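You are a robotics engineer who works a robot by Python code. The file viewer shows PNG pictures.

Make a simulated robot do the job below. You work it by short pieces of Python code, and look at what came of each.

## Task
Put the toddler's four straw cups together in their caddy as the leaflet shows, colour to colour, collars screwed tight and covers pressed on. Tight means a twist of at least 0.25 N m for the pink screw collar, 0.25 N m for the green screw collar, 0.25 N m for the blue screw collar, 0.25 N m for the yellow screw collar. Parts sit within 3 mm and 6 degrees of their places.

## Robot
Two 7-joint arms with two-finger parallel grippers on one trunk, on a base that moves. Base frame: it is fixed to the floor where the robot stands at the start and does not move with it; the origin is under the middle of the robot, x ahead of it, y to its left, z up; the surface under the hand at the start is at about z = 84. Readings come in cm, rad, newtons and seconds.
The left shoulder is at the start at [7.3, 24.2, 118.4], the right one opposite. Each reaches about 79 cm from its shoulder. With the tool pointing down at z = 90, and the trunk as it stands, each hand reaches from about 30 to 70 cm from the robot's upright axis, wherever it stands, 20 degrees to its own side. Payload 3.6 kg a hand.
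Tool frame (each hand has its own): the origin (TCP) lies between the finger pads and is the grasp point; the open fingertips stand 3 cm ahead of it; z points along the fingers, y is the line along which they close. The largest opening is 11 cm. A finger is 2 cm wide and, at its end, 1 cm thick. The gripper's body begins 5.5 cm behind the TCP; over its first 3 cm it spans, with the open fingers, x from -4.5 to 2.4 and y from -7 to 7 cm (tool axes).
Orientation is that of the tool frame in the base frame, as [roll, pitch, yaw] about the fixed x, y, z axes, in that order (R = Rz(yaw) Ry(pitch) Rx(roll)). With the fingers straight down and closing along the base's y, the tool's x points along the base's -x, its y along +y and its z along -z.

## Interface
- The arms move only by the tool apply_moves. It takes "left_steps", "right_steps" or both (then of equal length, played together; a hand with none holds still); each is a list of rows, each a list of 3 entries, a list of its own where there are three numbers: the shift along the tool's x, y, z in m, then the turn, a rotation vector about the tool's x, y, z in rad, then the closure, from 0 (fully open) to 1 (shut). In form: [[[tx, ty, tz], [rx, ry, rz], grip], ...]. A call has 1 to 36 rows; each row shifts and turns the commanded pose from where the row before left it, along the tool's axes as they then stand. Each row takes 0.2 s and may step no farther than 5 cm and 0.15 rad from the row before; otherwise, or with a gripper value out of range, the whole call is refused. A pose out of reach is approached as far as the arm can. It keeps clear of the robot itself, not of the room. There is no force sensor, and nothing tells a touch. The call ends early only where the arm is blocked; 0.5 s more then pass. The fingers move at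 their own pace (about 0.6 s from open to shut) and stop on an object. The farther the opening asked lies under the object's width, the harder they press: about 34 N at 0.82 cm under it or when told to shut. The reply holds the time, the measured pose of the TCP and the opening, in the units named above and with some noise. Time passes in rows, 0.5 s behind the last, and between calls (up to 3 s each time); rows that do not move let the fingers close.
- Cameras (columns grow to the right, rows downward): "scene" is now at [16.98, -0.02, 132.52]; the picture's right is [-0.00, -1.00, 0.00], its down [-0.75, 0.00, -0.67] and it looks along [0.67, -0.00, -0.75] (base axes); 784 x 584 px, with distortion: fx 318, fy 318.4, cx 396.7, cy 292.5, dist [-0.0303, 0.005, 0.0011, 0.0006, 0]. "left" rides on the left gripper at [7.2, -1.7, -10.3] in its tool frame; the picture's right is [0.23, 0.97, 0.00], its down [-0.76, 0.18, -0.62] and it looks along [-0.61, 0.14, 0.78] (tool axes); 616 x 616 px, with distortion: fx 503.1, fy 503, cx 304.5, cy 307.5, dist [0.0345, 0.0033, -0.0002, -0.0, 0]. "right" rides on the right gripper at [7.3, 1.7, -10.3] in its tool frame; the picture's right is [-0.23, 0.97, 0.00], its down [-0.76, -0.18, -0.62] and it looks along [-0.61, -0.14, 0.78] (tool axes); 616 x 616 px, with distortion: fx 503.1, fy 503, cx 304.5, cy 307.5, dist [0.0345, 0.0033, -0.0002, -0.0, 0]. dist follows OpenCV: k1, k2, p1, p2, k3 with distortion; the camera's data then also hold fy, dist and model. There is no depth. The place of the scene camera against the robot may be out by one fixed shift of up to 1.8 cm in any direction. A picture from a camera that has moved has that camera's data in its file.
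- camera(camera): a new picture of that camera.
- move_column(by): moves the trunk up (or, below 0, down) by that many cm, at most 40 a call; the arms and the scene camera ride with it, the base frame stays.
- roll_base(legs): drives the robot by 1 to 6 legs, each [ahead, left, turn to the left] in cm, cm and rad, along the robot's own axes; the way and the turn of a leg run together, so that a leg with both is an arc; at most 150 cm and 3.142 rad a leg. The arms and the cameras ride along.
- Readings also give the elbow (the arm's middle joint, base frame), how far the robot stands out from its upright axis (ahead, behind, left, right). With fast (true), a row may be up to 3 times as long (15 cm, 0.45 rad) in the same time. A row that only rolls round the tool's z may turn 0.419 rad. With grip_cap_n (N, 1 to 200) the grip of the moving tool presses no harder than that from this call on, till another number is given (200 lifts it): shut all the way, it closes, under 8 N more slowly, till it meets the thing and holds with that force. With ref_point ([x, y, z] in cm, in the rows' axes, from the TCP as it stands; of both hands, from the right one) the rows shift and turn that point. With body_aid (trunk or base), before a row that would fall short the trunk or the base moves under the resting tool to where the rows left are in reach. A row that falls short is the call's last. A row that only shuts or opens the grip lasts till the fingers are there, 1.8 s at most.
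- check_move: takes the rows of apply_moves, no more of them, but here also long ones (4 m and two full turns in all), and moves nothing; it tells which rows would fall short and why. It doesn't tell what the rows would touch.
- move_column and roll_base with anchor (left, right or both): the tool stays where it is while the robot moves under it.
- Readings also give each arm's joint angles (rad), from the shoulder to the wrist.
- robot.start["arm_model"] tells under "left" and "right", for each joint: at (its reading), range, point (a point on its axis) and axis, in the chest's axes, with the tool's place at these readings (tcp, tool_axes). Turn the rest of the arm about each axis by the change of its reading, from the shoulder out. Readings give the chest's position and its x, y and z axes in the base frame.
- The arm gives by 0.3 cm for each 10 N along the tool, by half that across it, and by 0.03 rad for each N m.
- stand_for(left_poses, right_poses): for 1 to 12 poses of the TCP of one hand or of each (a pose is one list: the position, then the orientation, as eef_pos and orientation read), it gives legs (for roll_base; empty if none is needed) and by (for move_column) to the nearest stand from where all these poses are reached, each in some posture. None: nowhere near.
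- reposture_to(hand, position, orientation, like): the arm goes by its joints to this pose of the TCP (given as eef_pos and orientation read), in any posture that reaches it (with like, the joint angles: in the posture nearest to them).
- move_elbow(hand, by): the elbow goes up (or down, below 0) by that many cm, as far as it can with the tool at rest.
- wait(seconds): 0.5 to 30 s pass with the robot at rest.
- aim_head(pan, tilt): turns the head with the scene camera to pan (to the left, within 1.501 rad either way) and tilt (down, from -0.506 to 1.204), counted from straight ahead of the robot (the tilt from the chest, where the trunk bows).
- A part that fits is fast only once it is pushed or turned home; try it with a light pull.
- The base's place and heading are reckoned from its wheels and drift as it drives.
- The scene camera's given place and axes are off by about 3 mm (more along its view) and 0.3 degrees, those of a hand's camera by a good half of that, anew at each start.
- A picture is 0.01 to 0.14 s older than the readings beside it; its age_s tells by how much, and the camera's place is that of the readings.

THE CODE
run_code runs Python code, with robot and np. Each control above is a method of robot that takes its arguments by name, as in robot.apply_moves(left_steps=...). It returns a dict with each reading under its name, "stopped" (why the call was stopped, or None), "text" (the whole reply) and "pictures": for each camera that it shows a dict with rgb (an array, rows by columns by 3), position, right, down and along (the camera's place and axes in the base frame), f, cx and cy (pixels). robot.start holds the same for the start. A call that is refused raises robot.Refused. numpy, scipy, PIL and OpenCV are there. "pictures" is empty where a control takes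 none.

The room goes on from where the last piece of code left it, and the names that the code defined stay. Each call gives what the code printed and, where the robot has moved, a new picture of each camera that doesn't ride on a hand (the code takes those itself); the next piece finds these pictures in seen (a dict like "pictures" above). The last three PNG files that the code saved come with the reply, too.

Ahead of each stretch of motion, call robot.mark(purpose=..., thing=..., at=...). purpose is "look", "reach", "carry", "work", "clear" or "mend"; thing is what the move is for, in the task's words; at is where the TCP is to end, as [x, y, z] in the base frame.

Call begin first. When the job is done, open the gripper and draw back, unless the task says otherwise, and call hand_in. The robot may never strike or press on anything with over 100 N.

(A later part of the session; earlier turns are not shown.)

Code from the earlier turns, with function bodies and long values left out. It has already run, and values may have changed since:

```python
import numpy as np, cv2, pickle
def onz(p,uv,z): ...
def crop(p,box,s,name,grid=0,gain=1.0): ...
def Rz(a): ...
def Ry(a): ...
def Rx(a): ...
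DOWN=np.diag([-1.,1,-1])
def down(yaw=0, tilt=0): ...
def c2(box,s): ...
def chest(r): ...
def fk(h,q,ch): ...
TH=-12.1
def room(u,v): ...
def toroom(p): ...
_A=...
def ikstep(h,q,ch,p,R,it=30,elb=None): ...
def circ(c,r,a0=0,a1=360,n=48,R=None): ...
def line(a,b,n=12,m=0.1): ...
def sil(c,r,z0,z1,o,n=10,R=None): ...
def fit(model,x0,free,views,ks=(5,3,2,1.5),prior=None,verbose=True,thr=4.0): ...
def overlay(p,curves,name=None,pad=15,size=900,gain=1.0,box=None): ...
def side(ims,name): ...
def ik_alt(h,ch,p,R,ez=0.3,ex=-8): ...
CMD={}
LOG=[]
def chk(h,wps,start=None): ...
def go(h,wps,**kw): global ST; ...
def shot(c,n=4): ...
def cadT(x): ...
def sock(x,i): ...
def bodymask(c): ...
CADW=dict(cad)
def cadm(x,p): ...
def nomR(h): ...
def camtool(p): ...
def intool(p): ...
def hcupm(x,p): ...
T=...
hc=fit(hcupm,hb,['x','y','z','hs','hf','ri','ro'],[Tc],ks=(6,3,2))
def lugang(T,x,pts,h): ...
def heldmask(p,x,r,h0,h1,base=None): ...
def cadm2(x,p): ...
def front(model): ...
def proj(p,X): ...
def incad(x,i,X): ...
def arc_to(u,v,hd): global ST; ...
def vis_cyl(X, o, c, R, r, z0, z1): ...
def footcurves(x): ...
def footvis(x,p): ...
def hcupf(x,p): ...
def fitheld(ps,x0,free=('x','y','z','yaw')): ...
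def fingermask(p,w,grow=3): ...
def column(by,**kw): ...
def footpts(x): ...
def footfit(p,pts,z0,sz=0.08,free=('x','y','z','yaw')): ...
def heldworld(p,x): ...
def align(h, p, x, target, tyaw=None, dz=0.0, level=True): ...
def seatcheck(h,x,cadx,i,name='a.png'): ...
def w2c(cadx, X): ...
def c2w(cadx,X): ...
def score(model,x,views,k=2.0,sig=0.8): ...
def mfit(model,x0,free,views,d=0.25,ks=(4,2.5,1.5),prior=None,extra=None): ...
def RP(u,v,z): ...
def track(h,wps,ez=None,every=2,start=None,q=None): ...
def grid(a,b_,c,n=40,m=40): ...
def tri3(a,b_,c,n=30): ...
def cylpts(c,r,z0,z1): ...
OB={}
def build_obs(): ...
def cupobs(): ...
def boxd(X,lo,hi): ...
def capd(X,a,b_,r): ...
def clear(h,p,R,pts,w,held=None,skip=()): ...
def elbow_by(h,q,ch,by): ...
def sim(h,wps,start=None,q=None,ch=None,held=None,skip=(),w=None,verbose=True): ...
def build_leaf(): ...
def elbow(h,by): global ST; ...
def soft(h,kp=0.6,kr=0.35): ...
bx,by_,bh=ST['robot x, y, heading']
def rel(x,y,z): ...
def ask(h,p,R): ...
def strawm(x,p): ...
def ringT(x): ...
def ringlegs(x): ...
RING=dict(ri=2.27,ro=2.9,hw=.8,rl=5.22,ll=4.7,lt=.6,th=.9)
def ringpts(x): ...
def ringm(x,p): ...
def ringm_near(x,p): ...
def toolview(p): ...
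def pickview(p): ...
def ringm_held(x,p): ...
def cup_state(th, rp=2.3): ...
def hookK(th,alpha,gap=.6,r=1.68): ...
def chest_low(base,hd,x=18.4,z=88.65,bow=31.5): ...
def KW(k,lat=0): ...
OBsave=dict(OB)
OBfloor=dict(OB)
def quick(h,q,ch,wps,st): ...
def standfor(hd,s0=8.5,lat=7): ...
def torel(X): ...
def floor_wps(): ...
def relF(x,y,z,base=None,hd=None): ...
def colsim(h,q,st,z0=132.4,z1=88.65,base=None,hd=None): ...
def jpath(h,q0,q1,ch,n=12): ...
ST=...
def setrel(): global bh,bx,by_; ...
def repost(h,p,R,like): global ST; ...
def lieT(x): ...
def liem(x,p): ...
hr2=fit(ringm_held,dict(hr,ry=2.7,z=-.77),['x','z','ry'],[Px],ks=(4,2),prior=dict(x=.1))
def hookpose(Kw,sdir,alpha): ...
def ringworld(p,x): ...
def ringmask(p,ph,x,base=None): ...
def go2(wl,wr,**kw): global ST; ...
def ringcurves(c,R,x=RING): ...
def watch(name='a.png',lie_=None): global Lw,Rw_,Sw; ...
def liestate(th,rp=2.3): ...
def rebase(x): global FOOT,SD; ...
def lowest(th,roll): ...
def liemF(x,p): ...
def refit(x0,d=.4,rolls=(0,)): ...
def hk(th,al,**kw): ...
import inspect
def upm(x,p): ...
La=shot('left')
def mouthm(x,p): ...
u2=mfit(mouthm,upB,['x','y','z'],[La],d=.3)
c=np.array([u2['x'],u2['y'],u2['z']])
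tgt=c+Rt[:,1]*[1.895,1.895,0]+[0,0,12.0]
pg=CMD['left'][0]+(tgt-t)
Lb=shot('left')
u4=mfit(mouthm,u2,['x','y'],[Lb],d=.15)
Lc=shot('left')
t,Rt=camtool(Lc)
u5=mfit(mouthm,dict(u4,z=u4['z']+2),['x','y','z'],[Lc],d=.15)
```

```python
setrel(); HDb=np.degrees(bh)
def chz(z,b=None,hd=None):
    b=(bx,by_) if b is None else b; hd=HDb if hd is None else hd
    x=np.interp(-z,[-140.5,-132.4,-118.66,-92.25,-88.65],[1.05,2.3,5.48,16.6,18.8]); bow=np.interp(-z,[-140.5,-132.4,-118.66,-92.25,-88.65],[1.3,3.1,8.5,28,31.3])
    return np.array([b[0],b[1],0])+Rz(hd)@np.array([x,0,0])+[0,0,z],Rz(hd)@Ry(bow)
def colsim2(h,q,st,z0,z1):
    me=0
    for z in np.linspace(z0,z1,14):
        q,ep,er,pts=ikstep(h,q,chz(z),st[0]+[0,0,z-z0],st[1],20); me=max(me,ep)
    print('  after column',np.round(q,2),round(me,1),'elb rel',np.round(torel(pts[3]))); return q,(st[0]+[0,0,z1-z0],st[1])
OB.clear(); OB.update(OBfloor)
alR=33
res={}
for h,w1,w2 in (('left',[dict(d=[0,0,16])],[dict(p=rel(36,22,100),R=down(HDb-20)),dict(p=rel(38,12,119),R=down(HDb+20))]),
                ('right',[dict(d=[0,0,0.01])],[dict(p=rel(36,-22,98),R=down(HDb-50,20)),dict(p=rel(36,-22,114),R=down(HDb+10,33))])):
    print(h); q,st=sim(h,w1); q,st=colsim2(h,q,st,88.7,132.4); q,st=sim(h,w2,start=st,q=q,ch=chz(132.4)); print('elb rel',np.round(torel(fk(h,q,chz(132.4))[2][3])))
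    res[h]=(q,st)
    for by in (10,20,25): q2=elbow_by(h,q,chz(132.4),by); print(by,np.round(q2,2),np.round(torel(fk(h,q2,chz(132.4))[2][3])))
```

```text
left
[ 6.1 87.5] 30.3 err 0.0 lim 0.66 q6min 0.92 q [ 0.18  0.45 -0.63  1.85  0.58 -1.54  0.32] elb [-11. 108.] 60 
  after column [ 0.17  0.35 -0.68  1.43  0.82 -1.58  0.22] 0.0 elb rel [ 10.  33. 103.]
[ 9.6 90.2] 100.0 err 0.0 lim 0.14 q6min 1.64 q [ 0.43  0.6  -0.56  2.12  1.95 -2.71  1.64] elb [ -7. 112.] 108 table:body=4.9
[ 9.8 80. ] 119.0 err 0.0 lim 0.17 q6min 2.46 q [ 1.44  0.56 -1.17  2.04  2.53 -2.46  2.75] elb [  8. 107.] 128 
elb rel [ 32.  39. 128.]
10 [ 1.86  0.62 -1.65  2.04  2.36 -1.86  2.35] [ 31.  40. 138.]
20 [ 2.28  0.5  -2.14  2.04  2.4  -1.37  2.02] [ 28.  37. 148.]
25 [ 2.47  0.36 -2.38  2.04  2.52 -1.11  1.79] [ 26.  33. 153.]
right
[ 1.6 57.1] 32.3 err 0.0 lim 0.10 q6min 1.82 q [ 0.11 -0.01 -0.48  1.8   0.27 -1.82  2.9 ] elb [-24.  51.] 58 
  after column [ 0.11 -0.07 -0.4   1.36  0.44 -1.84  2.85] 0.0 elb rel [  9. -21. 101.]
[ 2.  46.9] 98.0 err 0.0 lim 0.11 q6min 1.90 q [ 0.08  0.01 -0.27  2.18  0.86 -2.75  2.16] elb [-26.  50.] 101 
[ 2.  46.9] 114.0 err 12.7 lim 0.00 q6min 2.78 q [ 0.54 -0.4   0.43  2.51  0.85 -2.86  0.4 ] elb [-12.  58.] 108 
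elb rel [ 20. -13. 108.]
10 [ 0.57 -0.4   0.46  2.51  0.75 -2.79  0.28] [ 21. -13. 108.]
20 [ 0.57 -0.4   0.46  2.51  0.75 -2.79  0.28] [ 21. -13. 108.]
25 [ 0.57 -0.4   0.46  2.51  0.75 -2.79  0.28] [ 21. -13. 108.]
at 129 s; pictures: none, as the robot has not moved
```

```python
ch=chz(132.4); tg={}
for h,w1,p,R in (('left',[dict(d=[0,0,12])],rel(38,12,119),down(HDb+25)),('right',[dict(d=[0,0,0.01])],rel(36,-22,120),down(HDb+30,33))):
    print(h); q,st=sim(h,w1); q,st=colsim2(h,q,st,88.7,132.4)
    qa=ik_alt(h,ch,p,R,ez=.35)[0]; print(np.round(qa,2),np.round(torel(fk(h,qa,ch)[2][3]))); tg[h]=(p,R,qa)
    jpath(h,q,qa,ch)
print(OB['table'].shape, np.round(np.array([toroom(x) for x in OB['table']]).min(0)),np.round(np.array([toroom(x) for x in OB['table']]).max(0)))
```

```text
left
[ 6.1 87.5] 26.3 err 0.0 lim 0.67 q6min 0.92 q [ 0.23  0.42 -0.67  1.67  0.52 -1.38  0.26] elb [-10. 107.] 59 
  after column [ 0.21  0.31 -0.73  1.23  0.76 -1.39  0.13] 0.0 elb rel [ 11.  32. 103.]
[ 2.21  0.53 -2.06  2.04  2.38 -1.45  2.16] [ 28.  38. 147.]
   [ 6. 87.] 70 [-0.  0. -1.] elb [-13. 104.] 103 table:body=5.6
   [12. 82.] 76 [ 0.1 -0.1 -1. ] elb [ -8. 104.] 104 table:body=0.2
   [17. 77.] 83 [ 0.1 -0.3 -1. ] elb [ -4. 103.] 107 table:held=-3.0
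   [19. 73.] 90 [ 0.1 -0.3 -0.9] elb [  0. 103.] 110 table:held=-3.1
   [19. 70.] 96 [ 0.1 -0.4 -0.9] elb [  4. 103.] 114 table:held=1.4
   [19. 69.] 101 [ 0.  -0.4 -0.9] elb [  6. 103.] 119 table:held=5.5
   [18. 69.] 105 [ 0.  -0.4 -0.9] elb [  8. 103.] 123 
   [16. 69.] 109 [ 0.  -0.3 -0.9] elb [  9. 104.] 128 
   [15. 71.] 112 [ 0.  -0.3 -1. ] elb [  9. 104.] 133 
   [13. 74.] 114 [ 0.  -0.2 -1. ] elb [  9. 105.] 138 
   [12. 77.] 117 [ 0.  -0.1 -1. ] elb [  7. 106.] 143 
   [10. 80.] 119 [ 0. -0. -1.] elb [  5. 107.] 147 
right
[ 1.6 57.1] 32.3 err 0.0 lim 0.10 q6min 1.82 q [ 0.11 -0.01 -0.48  1.8   0.27 -1.82  2.9 ] elb [-24.  51.] 58 
  after column [ 0.11 -0.07 -0.4   1.36  0.44 -1.84  2.85] 0.0 elb rel [  9. -21. 101.]
[ 2.42  1.23 -2.27  2.51  1.66 -1.16  1.16] [ 14. -53. 140.]
   [ 2. 57.] 76 [-0.1 -0.1 -1. ] elb [-25.  53.] 101 
   [12. 57.] 84 [ 0.2 -0.1 -1. ] elb [-19.  48.] 103 table:held=0.3
   [19. 58.] 93 [ 0.4 -0.2 -0.9] elb [-14.  44.] 106 table:held=0.2
   [23. 59.] 101 [ 0.6 -0.1 -0.8] elb [-10.  40.] 110 table:held=5.1
   [24. 59.] 107 [ 0.7 -0.1 -0.7] elb [-8. 36.] 115 
   [23. 58.] 112 [ 0.7 -0.1 -0.7] elb [-7. 33.] 120 
   [21. 57.] 115 [ 0.7 -0.1 -0.7] elb [-7. 30.] 126 
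   [19. 54.] 117 [ 0.7 -0.1 -0.7] elb [-9. 27.] 131 
   [15. 51.] 118 [ 0.7 -0.1 -0.7] elb [-12.  25.] 135 
   [12. 48.] 119 [ 0.6 -0.1 -0.8] elb [-16.  23.] 138 
   [ 7. 46.] 120 [ 0.6 -0.  -0.8] elb [-20.  21.] 140 
   [ 3. 46.] 120 [ 0.5  0.1 -0.8] elb [-25.  20.] 140 
(8660, 3) [20. -0.] [ 30. 130.]
at 129 s; pictures: none, as the robot has not moved
```

```python
W=(-28,52,-58); save=(bx,by_,bh,HDb)
qs={}
for h,w1 in (('left',[dict(d=[0,0,12])]),('right',[dict(d=[0,0,0.01])])):
    q,st=sim(h,w1,verbose=False); qs[h]=colsim2(h,q,st,88.7,128.7)[0]
bx,by_=room(*W[:2]); HDb=W[2]+TH; bh=np.radians(HDb); ch=chz(128.7)
OB.clear(); OB.update(OBfloor); OB.update(OBsave)
TGT={'left':((40,12,119),25,0),'right':((44,-22,122),52,33)}
for h,(p,yw,tl) in TGT.items():
    qa=ik_alt(h,ch,rel(*p),down(HDb+yw,tl),ez=.3)[0]; print(h,np.round(qa,2),np.round(torel(fk(h,qa,ch)[2][3]))); tg[h]=qa
    jpath(h,qs[h],qa,ch,n=8)
print('drive')
for s_ in np.linspace(0,1,9):
    b=room(W[0]+(6-W[0])*s_,W[1]+(18-W[1])*s_); hd=W[2]+(-34-W[2])*s_+TH; o=[]
    for h in TGT:
        p,R,pts,_=fk(h,tg[h],chz(128.7,b,hd)); c=clear(h,p,R,pts,1,(5,-3,12.2)); n=min(c,key=lambda k:c[k][0]); o.append(f'{h} {np.round(toroom(p))} {n}:{c[n][1]}={c[n][0]:.1f}')
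    print(o)
chL_=chz(128.7,room(6,18),-34+TH); st=fk('left',tg['left'],chL_)[:2]; Rs1=down(TH+2.3)
s1=sock(CADW,1); print(toroom(s1),s1)
q,st=sim('left',[dict(p=RP(62,8,112),R=Rs1),dict(p=RP(68.5,10.5,102)),dict(p=RP(68.5,10.5,98))],start=st,q=tg['left'],ch=chL_,held=(4.9,0,12.2),w=.5)
bx,by_,bh,HDb=save
```

```text
after column [ 0.21  0.31 -0.73  1.27  0.75 -1.4   0.14] 0.0 elb rel [11. 32. 99.]
  after column [ 0.11 -0.07 -0.4   1.39  0.43 -1.85  2.85] 0.0 elb rel [  9. -21.  98.]
left [ 2.3   0.53 -2.03  1.97  2.51 -1.54  2.13] [ 28.  38. 145.]
   [ 5. 34.] 66 [ 0.  0. -1.] elb [ 5. 59.] 99 table:body=7.2
   [ 5. 21.] 76 [-0.1 -0.2 -1. ] elb [10. 53.] 102 table:body=7.0
   [ 3. 14.] 87 [-0.2 -0.3 -0.9] elb [14. 48.] 107 
   [ 2. 11.] 96 [-0.3 -0.3 -0.9] elb [17. 44.] 114 
   [ 0. 12.] 104 [-0.2 -0.2 -0.9] elb [19. 42.] 122 
   [ 1. 15.] 109 [-0.2 -0.2 -1. ] elb [20. 42.] 130 
   [ 2. 19.] 114 [-0.1 -0.1 -1. ] elb [20. 44.] 138 
   [ 3. 24.] 119 [ 0. -0. -1.] elb [19. 48.] 145 
right [ 2.58  1.05 -2.35  2.12  2.25 -0.99  0.21] [ 17. -50. 141.]
   [-20.  17.] 72 [-0.1 -0.  -1. ] elb [-41.  34.] 98 
   [-8.  8.] 85 [ 0.2 -0.3 -0.9] elb [-39.  23.] 100 
   [-2.  5.] 96 [ 0.4 -0.4 -0.8] elb [-39.  13.] 107 
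   [-2.  4.] 104 [ 0.5 -0.4 -0.8] elb [-40.   7.] 116 
   [-6.  3.] 109 [ 0.4 -0.3 -0.8] elb [-43.   4.] 125 
   [-12.   1.] 114 [ 0.4 -0.3 -0.9] elb [-49.   4.] 133 
   [-18.   1.] 118 [ 0.4 -0.2 -0.9] elb [-55.   7.] 139 
   [-23.   3.] 122 [ 0.5 -0.2 -0.8] elb [-62.  11.] 141 
drive
['left [ 3. 24.] bcol:held=20.6', 'right [-23.   3.] straw1:held=36.1']
['left [ 9. 22.] rack:held=16.5', 'right [-17.  -1.] straw1:held=32.4']
['left [15. 19.] rack:held=12.6', 'right [-10.  -5.] straw1:held=28.9']
['left [20. 17.] straw1:held=10.1', 'right [-3. -8.] straw1:held=25.6']
['left [25. 15.] straw1:held=9.0', 'right [  4. -12.] straw1:held=22.4']
['left [31. 12.] leaf:held=7.3', 'right [ 10. -15.] rightwall:=19.2']
['left [36. 10.] leaf:held=4.0', 'right [ 17. -19.] rightwall:=13.9']
['left [41.  8.] leaf:held=1.4', 'right [ 24. -22.] rightwall:=8.7']
['left [46.  6.] leaf:held=0.8', 'right [ 30. -25.] rightwall:=3.7']
[68.53  8.53] [68.795 -6.025 86.761]
[62.  8.] 112.0 err 0.0 lim 0.37 q6min 1.54 q [ 2.06  0.64 -2.12  1.55  2.37 -1.55  1.86] elb [54. 35.] 138 leaf:held=0.3 straw4:held=3.8 straw3:held=5.5
[68.5 10.5] 102.0 err 0.0 lim 0.45 q6min 1.41 q [ 1.8   0.64 -2.1   1.28  2.23 -1.41  1.59] elb [55. 34.] 131 cup2:held=2.2 rack:held=4.1 cup0:held=5.4
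[68.5 10.5] 98.0 err 0.0 lim 0.46 q6min 1.33 q [ 1.71  0.61 -2.1   1.23  2.18 -1.33  1.56] elb [55. 33.] 129 cup2:held=2.2 backwall:=5.5
at 129 s; pictures: none, as the robot has not moved
```

```python
robot.mark(purpose="mend",thing="blue cup",at=[float(v) for v in RP(5,34,66)])
go('left',[dict(d=[0,0,12],n=4)])
column(40)
print(ST['stands out'])
arc_to(*W); setrel(); HDb=np.degrees(bh)
robot_ok=True
Ld=shot('left'); Rd=shot('right'); side([crop(Ld,(100,0,500,400),2,None,40,1.3),crop(Rd,(100,0,500,400),2,None,40,1.3)],'a.png')
```

```text
t 130.0 stopped None chest [3.98, 71.89, 88.69]
  left [24.24, 84.04, 26.21] dev [-0.079 -0.205 -0.077] [0.002 0.004 0.003] w 0.51 q [0.234, 0.428, -0.674, 1.677, 0.525, -1.391, 0.276] elb [-10. 107.] 59.4
None [-10.82, 77.87, 128.62]
t 135.4 stopped None chest [-10.82, 77.87, 128.62]
  left [24.4, 84.03, 66.25] dev [0. 0. 0.] [0. 0. 0.] w 0.51 q [0.175, 0.271, -0.63, 1.255, 0.7, -1.415, 0.079] elb [-14. 103.] 98.16
  right [13.53, 55.41, 72.1] dev [0. 0. 0.] [0. 0. 0.] w 1.75 q [0.11, -0.073, -0.403, 1.377, 0.424, -1.836, 2.855] elb [-25.  53.] 97.88
[40.1, 29.7, 38.4, 29.9]
[[14.526837341417334, -18.449552296860446, -0.8394758056480248]]
None [-16.32, 56.24, -1.228] room [-27.746  51.57 ] -58.259217242065084
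t 138.9 stopped None chest [-15.37, 53.29, 128.77]
  left [12.65, 31.21, 66.36] dev [0. 0. 0.] [0. 0. 0.] w 0.51 q [0.173, 0.271, -0.63, 1.258, 0.7, -1.417, 0.08] elb [ 4. 59.] 98.59
  right [-15.93, 20.29, 72.25] dev [0. 0. 0.] [0. 0. 0.] w 1.75 q [0.14, -0.014, -0.483, 1.377, 0.517, -1.855, 2.93] elb [-42.  31.] 97.62
at 139 s; pictures: scene, a.png
```

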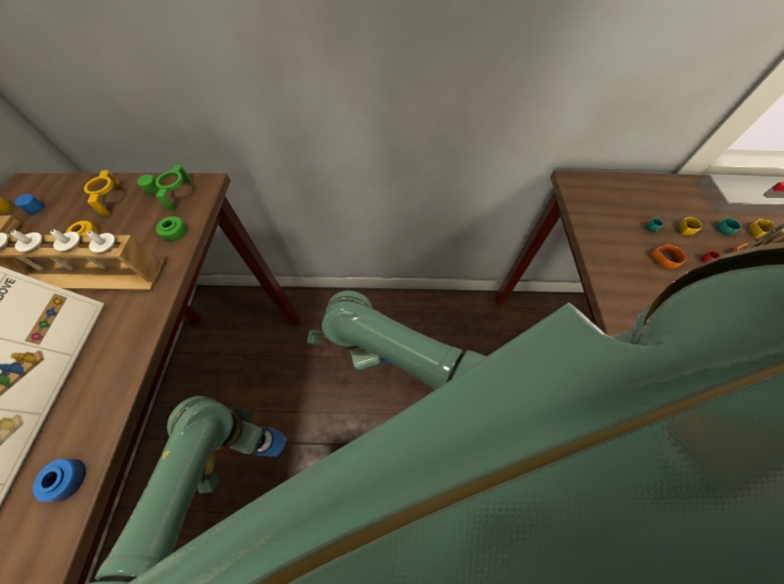

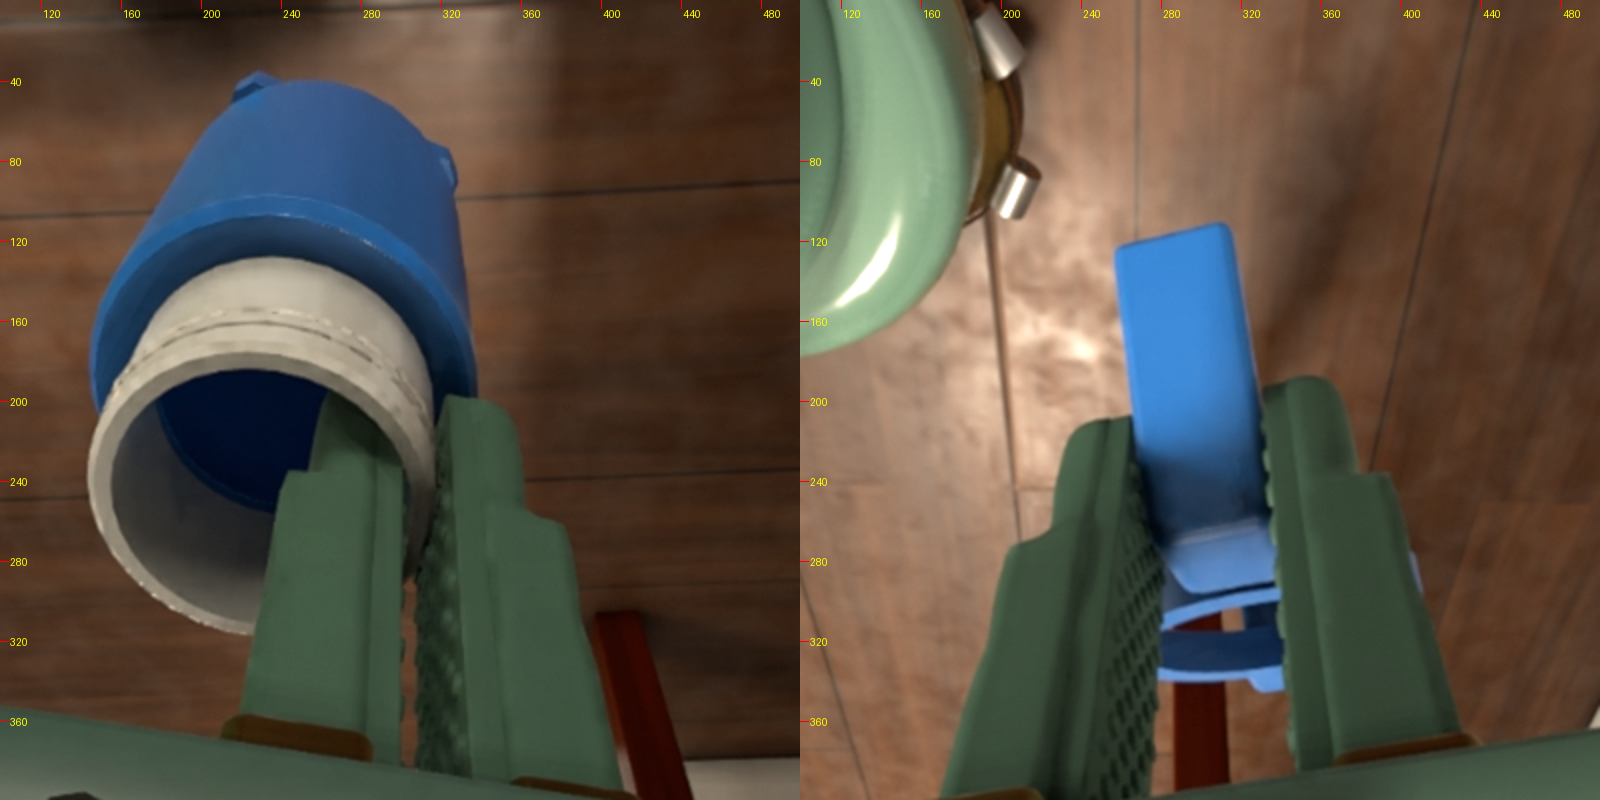

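```python
S=shot('scene')
for n,uv,z in (('table corner',(229,175),84.3),('table edge',(160,335),84.3),('other corner',(553,172),84.3),('other edge',(598,325),84.3),('green collar',(171,224),86.9),('blue collar',(58,478),86.9),('straw1',(101,243),94.9),('leaf corner',(102,303),84.4)):
    print(n,np.round(toroom(onz(S,uv,z)),1))
ch=chest(ST)
TGT={'right':((42,-17,122),35,33),'left':((41,6,121),25,0)}
for h,(p,yw,tl) in TGT.items():
    qa=ik_alt(h,ch,rel(*p),down(HDb+yw,tl),ez=.4)[0]; print(h,np.round(qa,2),np.round(torel(fk(h,qa,ch)[2][3]))); tg[h]=qa
    jpath(h,np.array(ST[h+'_joint angles']),qa,ch,n=8)
for s_ in np.linspace(0,1,9):
    b=room(W[0]+(6-W[0])*s_,W[1]+(21-W[1])*s_); hd=W[2]+(-34-W[2])*s_+TH; o=[]
    for h in TGT:
        p,R,pts,_=fk(h,tg[h],chz(128.7,b,hd)); c=clear(h,p,R,pts,1,(5,-3,12.2)); n=min(c,key=lambda k:c[k][0]); o.append(f'{h} {np.round(toroom(p))} {n}:{c[n][1]}={c[n][0]:.1f}')
    print(o)
print(np.linalg.norm(fk('left',tg['left'],ch)[2][5]-fk('right',tg['right'],ch)[2][5]))
```

```text
table corner [ 17.3 -25.7]
table edge [19.  17.7]
other corner [-66.  -27.4]
other edge [-64.3  15.4]
green collar [24.1 -7.2]
blue collar [24.3 41.2]
straw1 [28.1  4.2]
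leaf corner [33.3 11.1]
right [ 2.61  0.87 -2.33  2.3   1.91 -0.92  0.95] [ 19. -47. 145.]
   [-20.  16.] 72 [-0.1 -0.  -1. ] elb [-42.  32.] 98 
   [-7.  8.] 86 [ 0.2 -0.3 -0.9] elb [-39.  21.] 101 
   [-0.  6.] 98 [ 0.4 -0.4 -0.8] elb [-38.  13.] 108 
   [1. 7.] 107 [ 0.5 -0.4 -0.7] elb [-39.   7.] 116 
   [-2.  7.] 112 [ 0.5 -0.4 -0.8] elb [-41.   4.] 126 
   [-8.  6.] 116 [ 0.5 -0.4 -0.8] elb [-45.   4.] 135 
   [-14.   6.] 119 [ 0.4 -0.4 -0.8] elb [-51.   7.] 142 
   [-20.   7.] 122 [ 0.4 -0.3 -0.8] elb [-58.  11.] 145 
left [ 2.36  0.31 -2.07  1.8   2.64 -1.47  2.07] [ 29.  31. 148.]
   [ 6. 33.] 66 [ 0.  0. -1.] elb [ 4. 59.] 99 table:body=6.7
   [ 4. 19.] 77 [-0.2 -0.2 -1. ] elb [ 8. 51.] 101 table:body=8.0
   [ 0. 11.] 88 [-0.3 -0.3 -0.9] elb [12. 45.] 107 
   [-3.  8.] 98 [-0.3 -0.3 -0.9] elb [15. 40.] 114 
   [-5.  9.] 106 [-0.3 -0.2 -0.9] elb [17. 38.] 122 
   [-5. 11.] 111 [-0.2 -0.1 -1. ] elb [17. 37.] 131 
   [-4. 15.] 116 [-0.1 -0.1 -1. ] elb [16. 39.] 140 
   [-1. 20.] 121 [ 0. -0. -1.] elb [14. 43.] 148 
['right [-20.   7.] straw1:held=32.8', 'left [-1. 20.] rack:held=23.9']
['right [-13.   4.] straw1:held=29.2', 'left [ 5. 18.] rack:held=17.7']
['right [-7.  1.] straw1:held=25.7', 'left [11. 16.] rack:held=14.2']
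['right [-0. -2.] straw1:held=22.2', 'left [16. 13.] straw1:held=10.6']
['right [ 6. -5.] straw1:held=18.9', 'left [22. 11.] straw2:held=10.6']
['right [12. -8.] straw1:held=15.6', 'left [27.  9.] leaf:held=10.1']
['right [ 19. -11.] straw1:held=12.4', 'left [33.  7.] leaf:held=6.9']
['right [ 25. -14.] rightwall:=12.9', 'left [38.  5.] leaf:held=4.5']
['right [ 31. -16.] rightwall:=8.5', 'left [43.  3.] leaf:held=3.5']
29.96350311579946
at 139 s; pictures: none, as the robot has not moved
```

```python
TGT={'right':((43,-24,122),35,33),'left':((41,6,121),25,0)}
for h,(p,yw,tl) in TGT.items(): tg[h]=ik_alt(h,ch,rel(*p),down(HDb+yw,tl),ez=.5 if h=='right' else .3)[0]; print(np.round(tg[h],2),np.round(torel(fk(h,tg[h],ch)[2][3])))
robot.mark(purpose="mend",thing="blue cup",at=[float(v) for v in RP(42,3,121)])
for h,(p,yw,tl) in TGT.items(): repost(h,rel(*p),down(HDb+yw,tl),tg[h])
print(ST['stands out'],torel(ST['left_elbow']),torel(ST['right_elbow']))
Ld=shot('left'); Rd=shot('right'); side([crop(Ld,(100,0,500,400),2,None,40,1.3),crop(Rd,(100,0,500,400),2,None,40,1.3)],'a.png')
```

```text
[ 2.8   1.01 -2.57  2.24  2.05 -0.9   0.61] [ 14. -50. 144.]
[ 2.3   0.34 -2.    1.8   2.61 -1.54  2.13] [ 30.  32. 146.]
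t 143.5 stopped None chest [-15.36, 53.35, 128.94]
  right [-24.42, 7.46, 121.88] dev [ 0.05  -0.215 -0.12 ] [ 0.006 -0.003 -0.003] w 1.75 q [2.63, 1.117, -2.374, 2.238, 2.016, -1.052, 0.693] elb [-63.  11.] 140.56
t 147.3 stopped None chest [-15.38, 53.35, 128.89]
  left [3.03, 19.58, 120.94] dev [-0.082 -0.062 -0.06 ] [ 0.002 -0.002  0.002] w 0.48 q [2.3, 0.335, -1.997, 1.799, 2.606, -1.545, 2.138] elb [15. 43.] 146.27
[46.0, 30.6, 38.5, 58.8] [ 29.625  31.898 146.27 ] [ 15.553 -51.356 140.56 ]
at 147 s; pictures: scene, a.png
```

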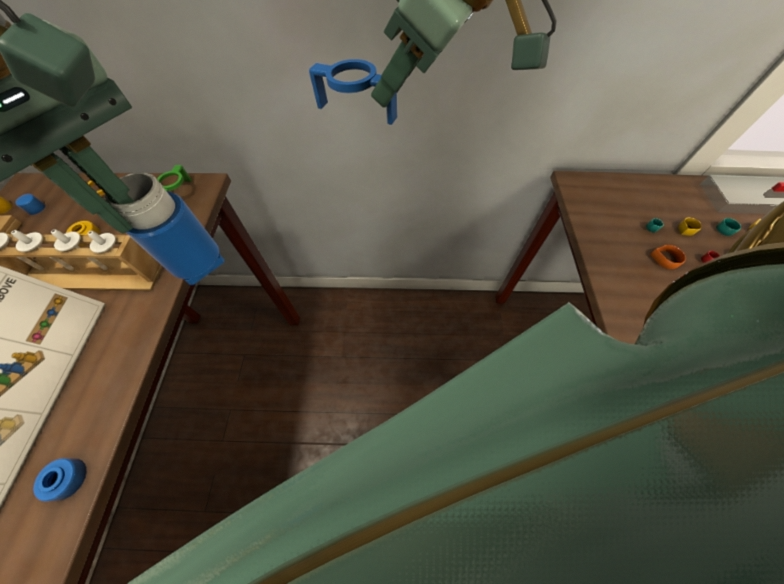

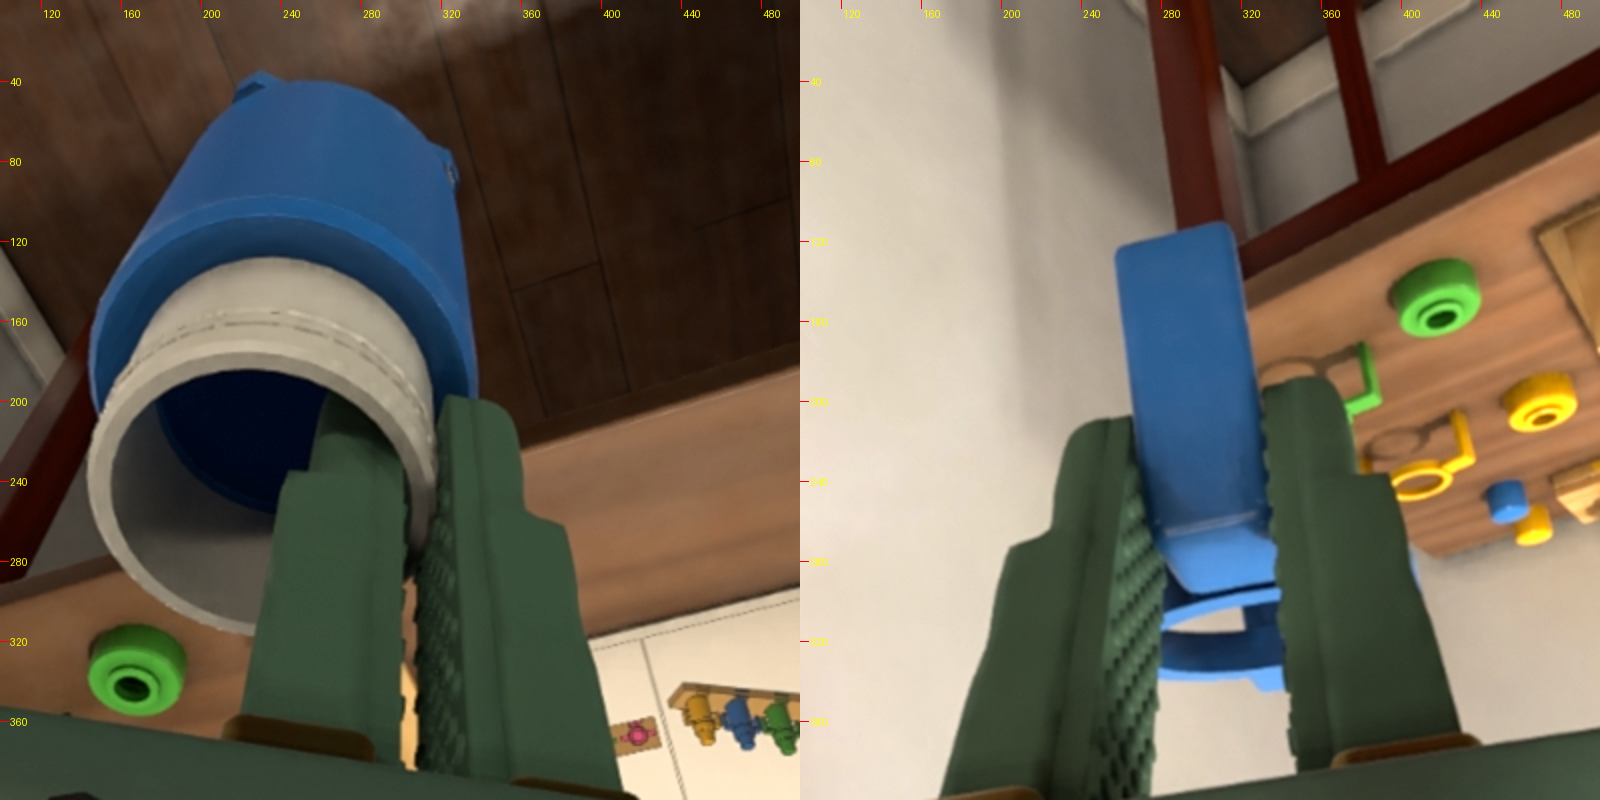

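```python
Sring=shot('scene'); Rring=Rd
robot.mark(purpose="carry",thing="blue cup",at=[float(v) for v in RP(42,3,121)])
arc_to(4.7,21,-34); setrel(); HDb=np.degrees(bh)
r=robot.aim_head(pan=0.42,tilt=0.72); ST=r
S=shot('scene'); Le=shot('left')
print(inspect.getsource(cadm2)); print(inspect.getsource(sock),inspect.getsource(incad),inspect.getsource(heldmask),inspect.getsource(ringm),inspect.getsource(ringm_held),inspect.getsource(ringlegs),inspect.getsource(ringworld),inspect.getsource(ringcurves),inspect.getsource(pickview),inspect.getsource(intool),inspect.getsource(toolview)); print(CADW,hr2,RING)
crop(Le,(0,0,616,616),1.6,'a.png',40,1.2)
```

```text
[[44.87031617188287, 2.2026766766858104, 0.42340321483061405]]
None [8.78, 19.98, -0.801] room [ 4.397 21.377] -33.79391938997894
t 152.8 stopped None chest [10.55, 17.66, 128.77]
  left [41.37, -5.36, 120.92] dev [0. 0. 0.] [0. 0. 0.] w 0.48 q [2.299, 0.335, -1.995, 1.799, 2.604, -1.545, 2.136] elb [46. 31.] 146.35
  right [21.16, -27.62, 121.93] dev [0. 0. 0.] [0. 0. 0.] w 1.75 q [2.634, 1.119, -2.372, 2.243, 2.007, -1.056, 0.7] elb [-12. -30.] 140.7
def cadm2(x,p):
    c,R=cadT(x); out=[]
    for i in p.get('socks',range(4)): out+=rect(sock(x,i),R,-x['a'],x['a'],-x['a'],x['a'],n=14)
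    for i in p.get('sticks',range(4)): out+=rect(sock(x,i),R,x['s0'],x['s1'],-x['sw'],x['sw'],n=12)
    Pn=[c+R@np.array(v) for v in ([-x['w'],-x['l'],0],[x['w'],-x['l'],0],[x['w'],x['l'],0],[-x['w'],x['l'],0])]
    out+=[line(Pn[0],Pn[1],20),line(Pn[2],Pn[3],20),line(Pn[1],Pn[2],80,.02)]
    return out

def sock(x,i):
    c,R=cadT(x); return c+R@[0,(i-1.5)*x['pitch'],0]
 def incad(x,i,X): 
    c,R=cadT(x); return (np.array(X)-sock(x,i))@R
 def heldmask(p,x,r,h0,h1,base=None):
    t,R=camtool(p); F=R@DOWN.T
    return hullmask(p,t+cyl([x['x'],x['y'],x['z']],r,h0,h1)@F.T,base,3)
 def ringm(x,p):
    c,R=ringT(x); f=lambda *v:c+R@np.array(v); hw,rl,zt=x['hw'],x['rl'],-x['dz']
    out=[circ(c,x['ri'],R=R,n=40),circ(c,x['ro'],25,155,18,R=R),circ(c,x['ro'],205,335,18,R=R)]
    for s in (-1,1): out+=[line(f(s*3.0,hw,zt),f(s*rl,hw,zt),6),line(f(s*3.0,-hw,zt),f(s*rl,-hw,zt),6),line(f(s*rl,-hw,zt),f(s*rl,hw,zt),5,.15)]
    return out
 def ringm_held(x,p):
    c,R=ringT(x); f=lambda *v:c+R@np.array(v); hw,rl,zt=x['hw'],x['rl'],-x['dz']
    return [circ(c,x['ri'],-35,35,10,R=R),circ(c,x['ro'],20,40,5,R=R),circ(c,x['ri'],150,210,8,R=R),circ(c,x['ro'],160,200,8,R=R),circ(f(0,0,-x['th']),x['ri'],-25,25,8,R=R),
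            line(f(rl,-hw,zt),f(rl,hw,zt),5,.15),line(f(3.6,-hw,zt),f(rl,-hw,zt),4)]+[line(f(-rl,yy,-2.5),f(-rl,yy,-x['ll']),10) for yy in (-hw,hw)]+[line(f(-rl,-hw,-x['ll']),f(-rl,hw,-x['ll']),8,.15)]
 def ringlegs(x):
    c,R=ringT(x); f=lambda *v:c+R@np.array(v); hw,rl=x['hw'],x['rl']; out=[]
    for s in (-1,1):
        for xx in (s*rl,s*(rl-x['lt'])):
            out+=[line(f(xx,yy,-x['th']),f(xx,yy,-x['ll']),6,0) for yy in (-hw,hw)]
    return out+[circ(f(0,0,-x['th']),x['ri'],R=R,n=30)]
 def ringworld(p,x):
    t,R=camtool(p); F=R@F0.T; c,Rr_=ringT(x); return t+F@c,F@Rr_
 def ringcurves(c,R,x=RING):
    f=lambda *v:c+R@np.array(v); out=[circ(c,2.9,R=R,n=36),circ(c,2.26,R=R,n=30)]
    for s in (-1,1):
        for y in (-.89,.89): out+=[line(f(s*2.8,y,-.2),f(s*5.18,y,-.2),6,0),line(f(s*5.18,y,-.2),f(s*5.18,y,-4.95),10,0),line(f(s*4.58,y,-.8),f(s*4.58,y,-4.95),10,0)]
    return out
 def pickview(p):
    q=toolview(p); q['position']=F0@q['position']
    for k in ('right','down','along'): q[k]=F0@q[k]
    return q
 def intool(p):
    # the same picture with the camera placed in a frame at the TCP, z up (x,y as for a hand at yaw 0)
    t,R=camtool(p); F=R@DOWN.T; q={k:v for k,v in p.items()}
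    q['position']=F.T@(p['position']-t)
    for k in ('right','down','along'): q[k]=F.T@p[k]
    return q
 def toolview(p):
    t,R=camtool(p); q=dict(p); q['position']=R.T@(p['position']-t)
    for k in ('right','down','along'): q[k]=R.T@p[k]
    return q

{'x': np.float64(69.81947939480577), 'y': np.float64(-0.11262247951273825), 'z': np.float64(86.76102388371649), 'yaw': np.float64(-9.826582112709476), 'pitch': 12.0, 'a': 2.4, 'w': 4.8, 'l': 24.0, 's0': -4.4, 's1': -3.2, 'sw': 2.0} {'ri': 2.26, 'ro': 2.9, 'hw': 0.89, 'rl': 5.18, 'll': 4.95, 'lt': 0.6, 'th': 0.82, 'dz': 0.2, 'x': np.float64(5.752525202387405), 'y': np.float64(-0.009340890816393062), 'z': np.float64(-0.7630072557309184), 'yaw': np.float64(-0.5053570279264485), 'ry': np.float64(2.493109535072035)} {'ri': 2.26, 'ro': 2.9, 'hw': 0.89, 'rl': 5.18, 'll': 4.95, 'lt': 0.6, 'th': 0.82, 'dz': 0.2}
at 154 s; pictures: scene, a.png
```

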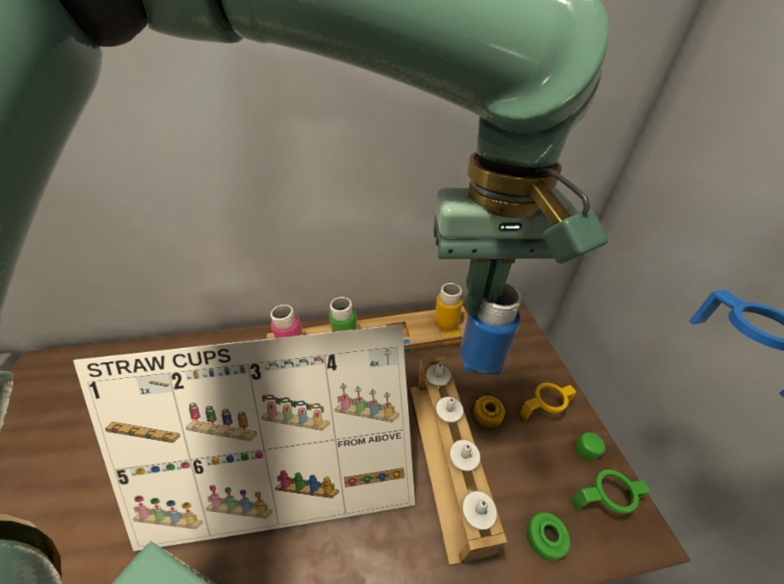

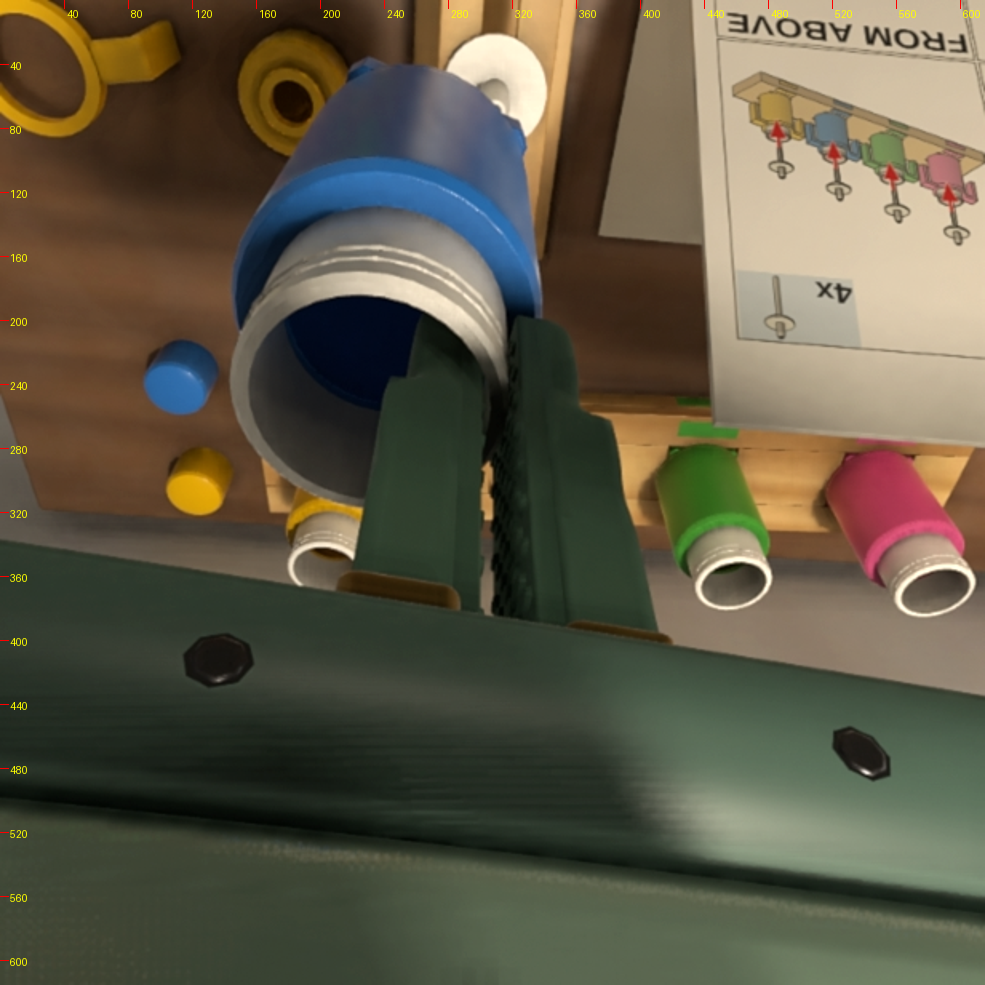

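```python
def mouths(x,p):
    out=[]
    for i in p['cups']:
        c=sock(x,i)+[0,0,10.63]; out+=[circ(c,2.15,n=30),circ(c,1.88,n=30)]
    return out
def guess(p,i,uv,x0=CADW):
    X=onz(p,uv,97.4); d=X-sock(x0,i); return dict(x0,x=x0['x']+d[0],y=x0['y']+d[1])
Le['cups']=[2,3]; Le['mask']=None; S['cups']=[0,2,3]
c1=fit(mouths,guess(Le,2,(458,361)),['x','y','yaw'],[Le],ks=(5,3,2))
c2=fit(mouths,guess(S,2,(341,305)),['x','y','yaw'],[S],ks=(3,2,1.5))
print(toroom(sock(c1,1)),toroom(sock(c2,1)),toroom(sock(CADW,1)))
def heldcup(x,p):
    R=Rx(x['rx'])@Ry(x['ry'])@Rz(x['yaw']); m=np.array([x['x'],x['y'],x['z']]); c=m-R[:,2]*11.43; o=p['position']; f=lambda *v:c+R@np.array(v)
    out=[circ(m,1.88,R=R,n=40),circ(m,2.15,-110,110,20,R=R)]+sil(c,2.88,1.3,8.3,o,16,R=R)
    if p.get('all'):
        a,b_=2.315,2.0
        for k in range(4):
            Q=Rz(90*k); out+=[line(f(*(Q@[a,-b_,h])),f(*(Q@[a,b_,h])),12,0) for h in (0,1.03)]
        out+=[circ(f(0,0,1.03),2.88,R=R,n=60),circ(f(0,0,8.4),2.88,R=R,n=60)]
    return out
T=intool(Ld); T['mask']=fingermask(Ld,.5)
hc=mfit(heldcup,dict(x=-.2,y=-2.04,z=-.47,rx=0,ry=0,yaw=8),['x','y','z','rx','ry'],[T],d=.05)
side([overlay(T,heldcup(hc,dict(T,all=1)),size=1000,box=(130,20,350,330),gain=1.5),crop(Ld,(200,20,340,110),7,None,10,1.6)],'a.png')
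```

```text
Traceback (most recent call last):
  File "code105", line 9, in <module>
    c1=fit(mouths,guess(Le,2,(458,361)),['x','y','yaw'],[Le],ks=(5,3,2))
  File "code15", line 51, in fit
    obs=[edges(p,*_stack(model(x,p)),k,thr) for p in views]
         ~~~~~^^^^^^^^^^^^^^^^^^^^^^^^^^^^^
  File "code15", line 45, in edges
    ok&=~p['mask'][np.clip(uv[:,1].round().astype(int),0,H-1),np.clip(uv[:,0].round().astype(int),0,Wd-1)]
         ~~~~~~~~~^^^^^^^^^^^^^^^^^^^^^^^^^^^^^^^^^^^^^^^^^^^^^^^^^^^^^^^^^^^^^^^^^^^^^^^^^^^^^^^^^^^^^^^^
TypeError: 'NoneType' object is not subscriptable
at 154 s; pictures: none, as the robot has not moved
```

```python
Le.pop('mask',None)
c1=fit(mouths,guess(Le,2,(458,361)),['x','y','yaw'],[Le],ks=(5,3,2))
c2=fit(mouths,guess(S,2,(341,305)),['x','y','yaw'],[S],ks=(3,2,1.5))
print(toroom(sock(c1,1)),toroom(sock(c2,1)),toroom(sock(CADW,1)))
def heldcup(x,p):
    R=Rx(x['rx'])@Ry(x['ry'])@Rz(x['yaw']); m=np.array([x['x'],x['y'],x['z']]); c=m-R[:,2]*11.43; o=p['position']; f=lambda *v:c+R@np.array(v)
    out=[circ(m,1.88,R=R,n=40),circ(m,2.15,-110,110,20,R=R)]+sil(c,2.88,1.3,8.3,o,16,R=R)
    if p.get('all'):
        a,b_=2.315,2.0
        for k in range(4):
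            Q=Rz(90*k); out+=[line(f(*(Q@[a,-b_,h])),f(*(Q@[a,b_,h])),12,0) for h in (0,1.03)]
        out+=[circ(f(0,0,1.03),2.88,R=R,n=60),circ(f(0,0,8.4),2.88,R=R,n=60)]
    return out
T=intool(Ld); T['mask']=fingermask(Ld,.5)
hc=mfit(heldcup,dict(x=-.2,y=-2.04,z=-.47,rx=0,ry=0,yaw=8),['x','y','z','rx','ry'],[T],d=.05)
side([overlay(T,heldcup(hc,dict(T,all=1)),size=1000,box=(130,20,350,330),gain=1.5),crop(Ld,(200,20,340,110),7,None,10,1.6)],'a.png')
```

```text
x=68.683(±0.03) y=-0.422(±0.01) yaw=-8.813(±0.15) | n=118 med=0.54 in=0.79
x=68.680(±0.03) y=-0.654(±0.03) yaw=-9.871(±0.12) | n=180 med=0.59 in=0.82
[67.589  7.994] [67.524  7.761] [68.53  8.53]
x=-0.235(±0.01) y=-2.026(±0.01) z=-0.436(±0.03) rx=-0.166(±0.07) ry=-0.015(±0.13) | n=59 med=0.11 in=0.95
at 154 s; pictures: a.png
```

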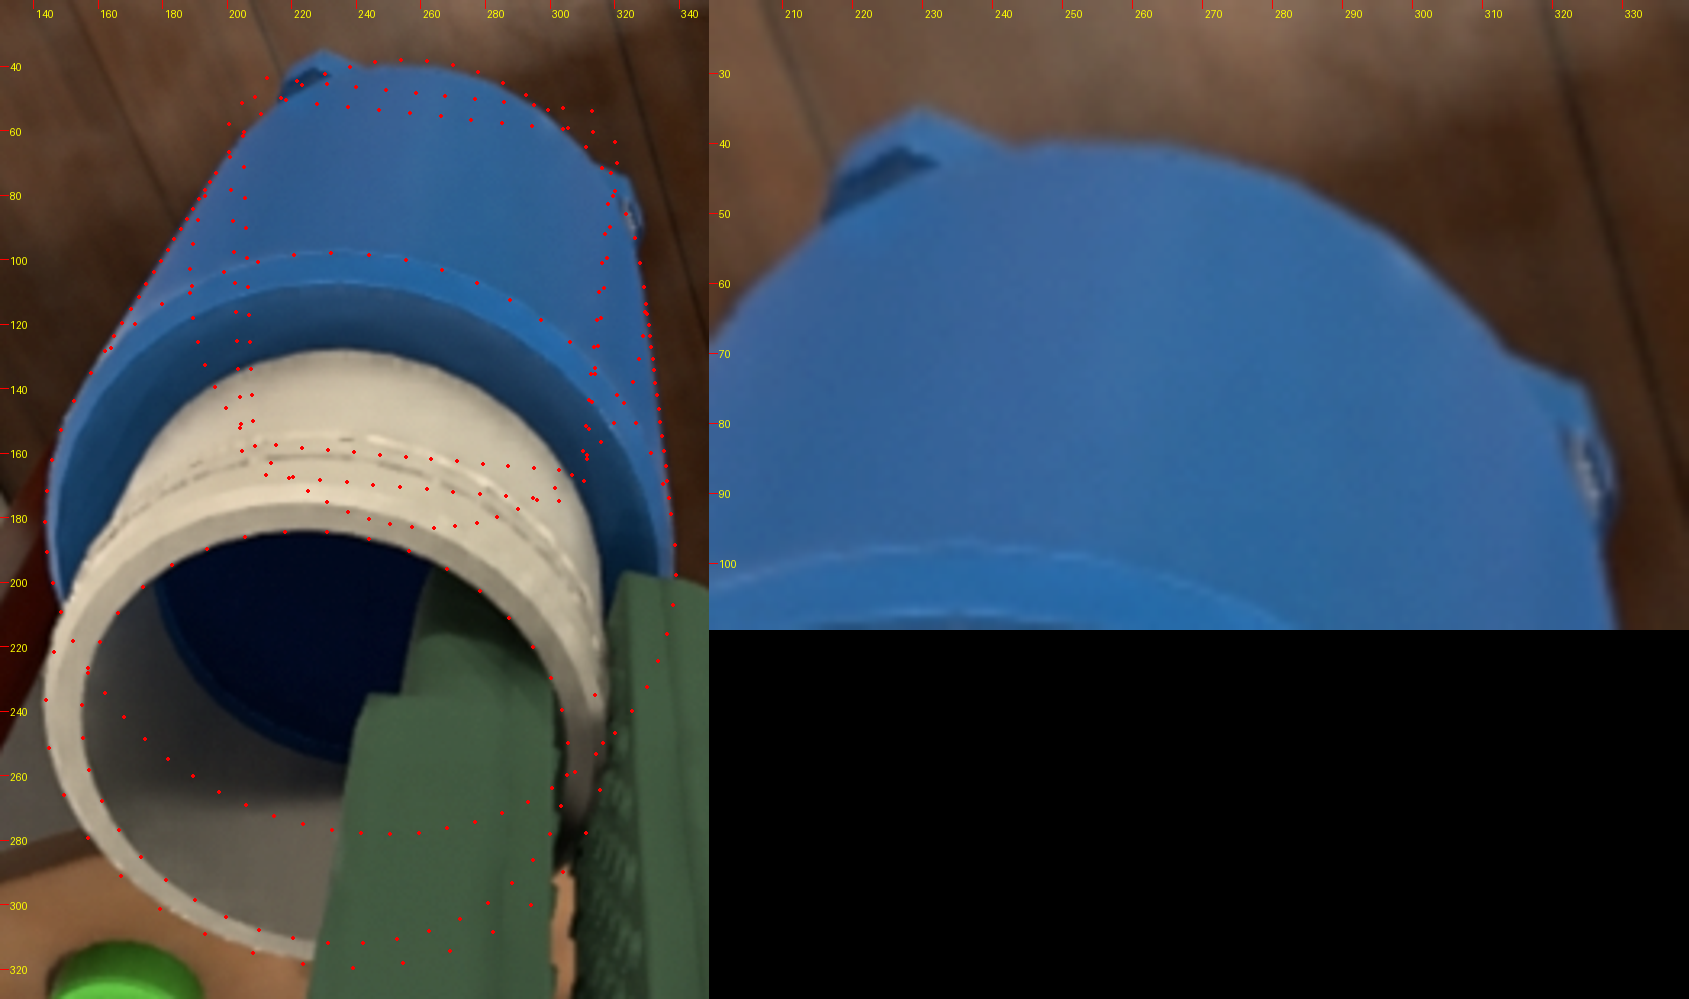

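```python
fb=footfit(Ld,dict(nl=(229.6,34.5),sl=(219,42),nr=(324.3,74.6),sr=(329,86),NL=(227,40.6),NR=(323.6,81)),-11.87)
cadL=dict(CADW,x=68.68,y=-.5,yaw=-9.7)
Rp_=down(cadL['yaw']-fb['yaw']); F=Rp_@DOWN.T; s1=sock(cadL,1)
pseat=s1+[0,0,-.8]-F@np.array([fb['x'],fb['y'],fb['z']]); print(pseat,toroom(pseat))
SH=np.array([-1.1,-.4,0])
def setobs(sh):
    OB.clear(); OB.update({k:v+sh for k,v in OBsave.items()})
setobs(SH)
wps=[dict(p=RP(57,5,113),R=down(-5)),dict(p=pseat+[0,0,10],R=Rp_),dict(p=pseat+[0,0,3.0])]
sim('left',wps,held=(4.9,0,12.2),w=.5); chk('left',wps+[dict(p=pseat)])
```

```text
{'af': 2.315, 'ac': 2.0, 'hl': 1.03, 'x': -0.125, 'y': -2.058, 'z': -11.894, 'yaw': -7.442} [-0.2  0.9  0.6 -1.4 -0.2  0.1 -0.7 -0.8 -0.8  0.5  1.2  0.7 -0.2]
[67.875 -4.362 97.855] [67.282  9.963]
[57.  5.] 113.0 err 0.0 lim 0.28 q6min 1.51 q [ 2.06  0.43 -2.13  1.45  2.45 -1.51  1.99] elb [50. 32.] 139 leaf:held=1.7 straw4:held=3.0 straw3:held=5.4
[67.3 10. ] 107.9 err 0.0 lim 0.42 q6min 1.51 q [ 1.88  0.5  -2.13  1.12  2.41 -1.52  1.71] elb [52. 34.] 134 cup2:held=2.1 straw4:held=3.9 rack:held=4.3
[67.3 10. ] 100.9 err 0.0 lim 0.43 q6min 1.39 q [ 1.74  0.48 -2.13  1.07  2.31 -1.39  1.65] elb [52. 33.] 130 cup2:held=2.1
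12 rows: every row is in reach
at 154 s; pictures: scene
```

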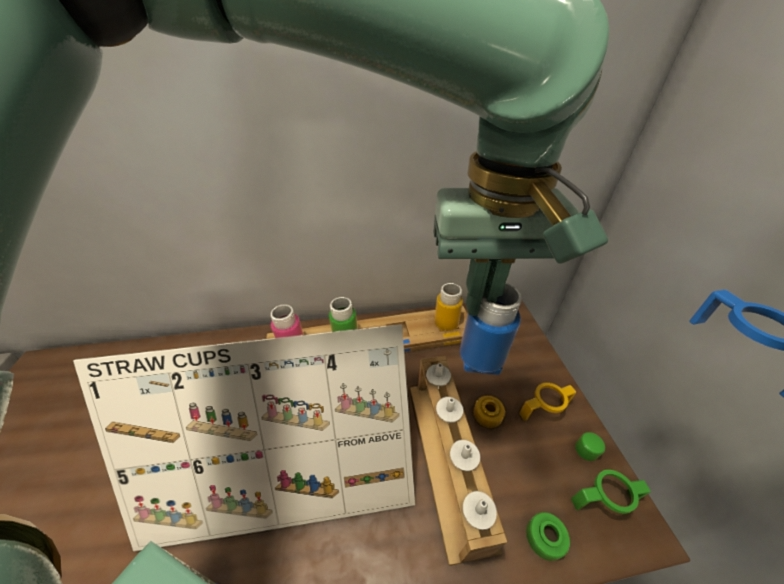

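```python
robot.mark(purpose="carry",thing="blue cup",at=[float(v) for v in pseat])
go('left',[dict(p=RP(57,5,114),R=down(-5)),dict(p=pseat+[0,0,10],R=Rp_),dict(p=pseat+[0,0,2.6],v=2.5)])
Lf=shot('left'); S=shot('scene')
Lf['mask']=heldmask(Lf,fb,3.15,0,11.6,fingermask(Lf,.5)); Lf['sticks']=[0,1,2]; Lf['socks']=[1]
cf_=fit(cadm2,cadL,['x','y','z','yaw'],[Lf],ks=(8,4,2)); w=heldworld(Lf,fb)
print('foot in socket frame',incad(cf_,1,w[0]),'yaw',w[1]-cf_['yaw'])
Lf['cups']=[0,2]; c3=fit(mouths,cf_,['x','y','z','yaw'],[Lf],ks=(6,4,2)); print(incad(c3,1,w[0]))
overlay(Lf,cadm2(cf_,Lf)+mouths(cf_,Lf),'a.png',size=1500,box=(0,0,616,400),gain=1.3)
```

```text
t 157.8 stopped None chest [10.53, 17.83, 129.09]
  left [67.93, -4.36, 100.43] dev [ 0.055  0.002 -0.025] [-0.002 -0.001 -0.001] w 0.48 q [1.686, 0.494, -2.03, 1.065, 2.239, -1.433, 1.684] elb [53. 33.] 129.26
x=68.494(±0.01) y=-0.429(±0.01) z=86.947(±0.02) yaw=-10.298(±0.03) | n=93 med=0.16 in=1.00
foot in socket frame [0.22  0.118 1.723] yaw 0.612543597083306
x=69.523(±10929.74) y=-0.345(±424.67) z=86.750(±0.06) yaw=-2.225(±104450.38) | n=40 med=0.42 in=0.82
[-1.633  0.022  1.92 ]
at 158 s; pictures: scene, a.png
```

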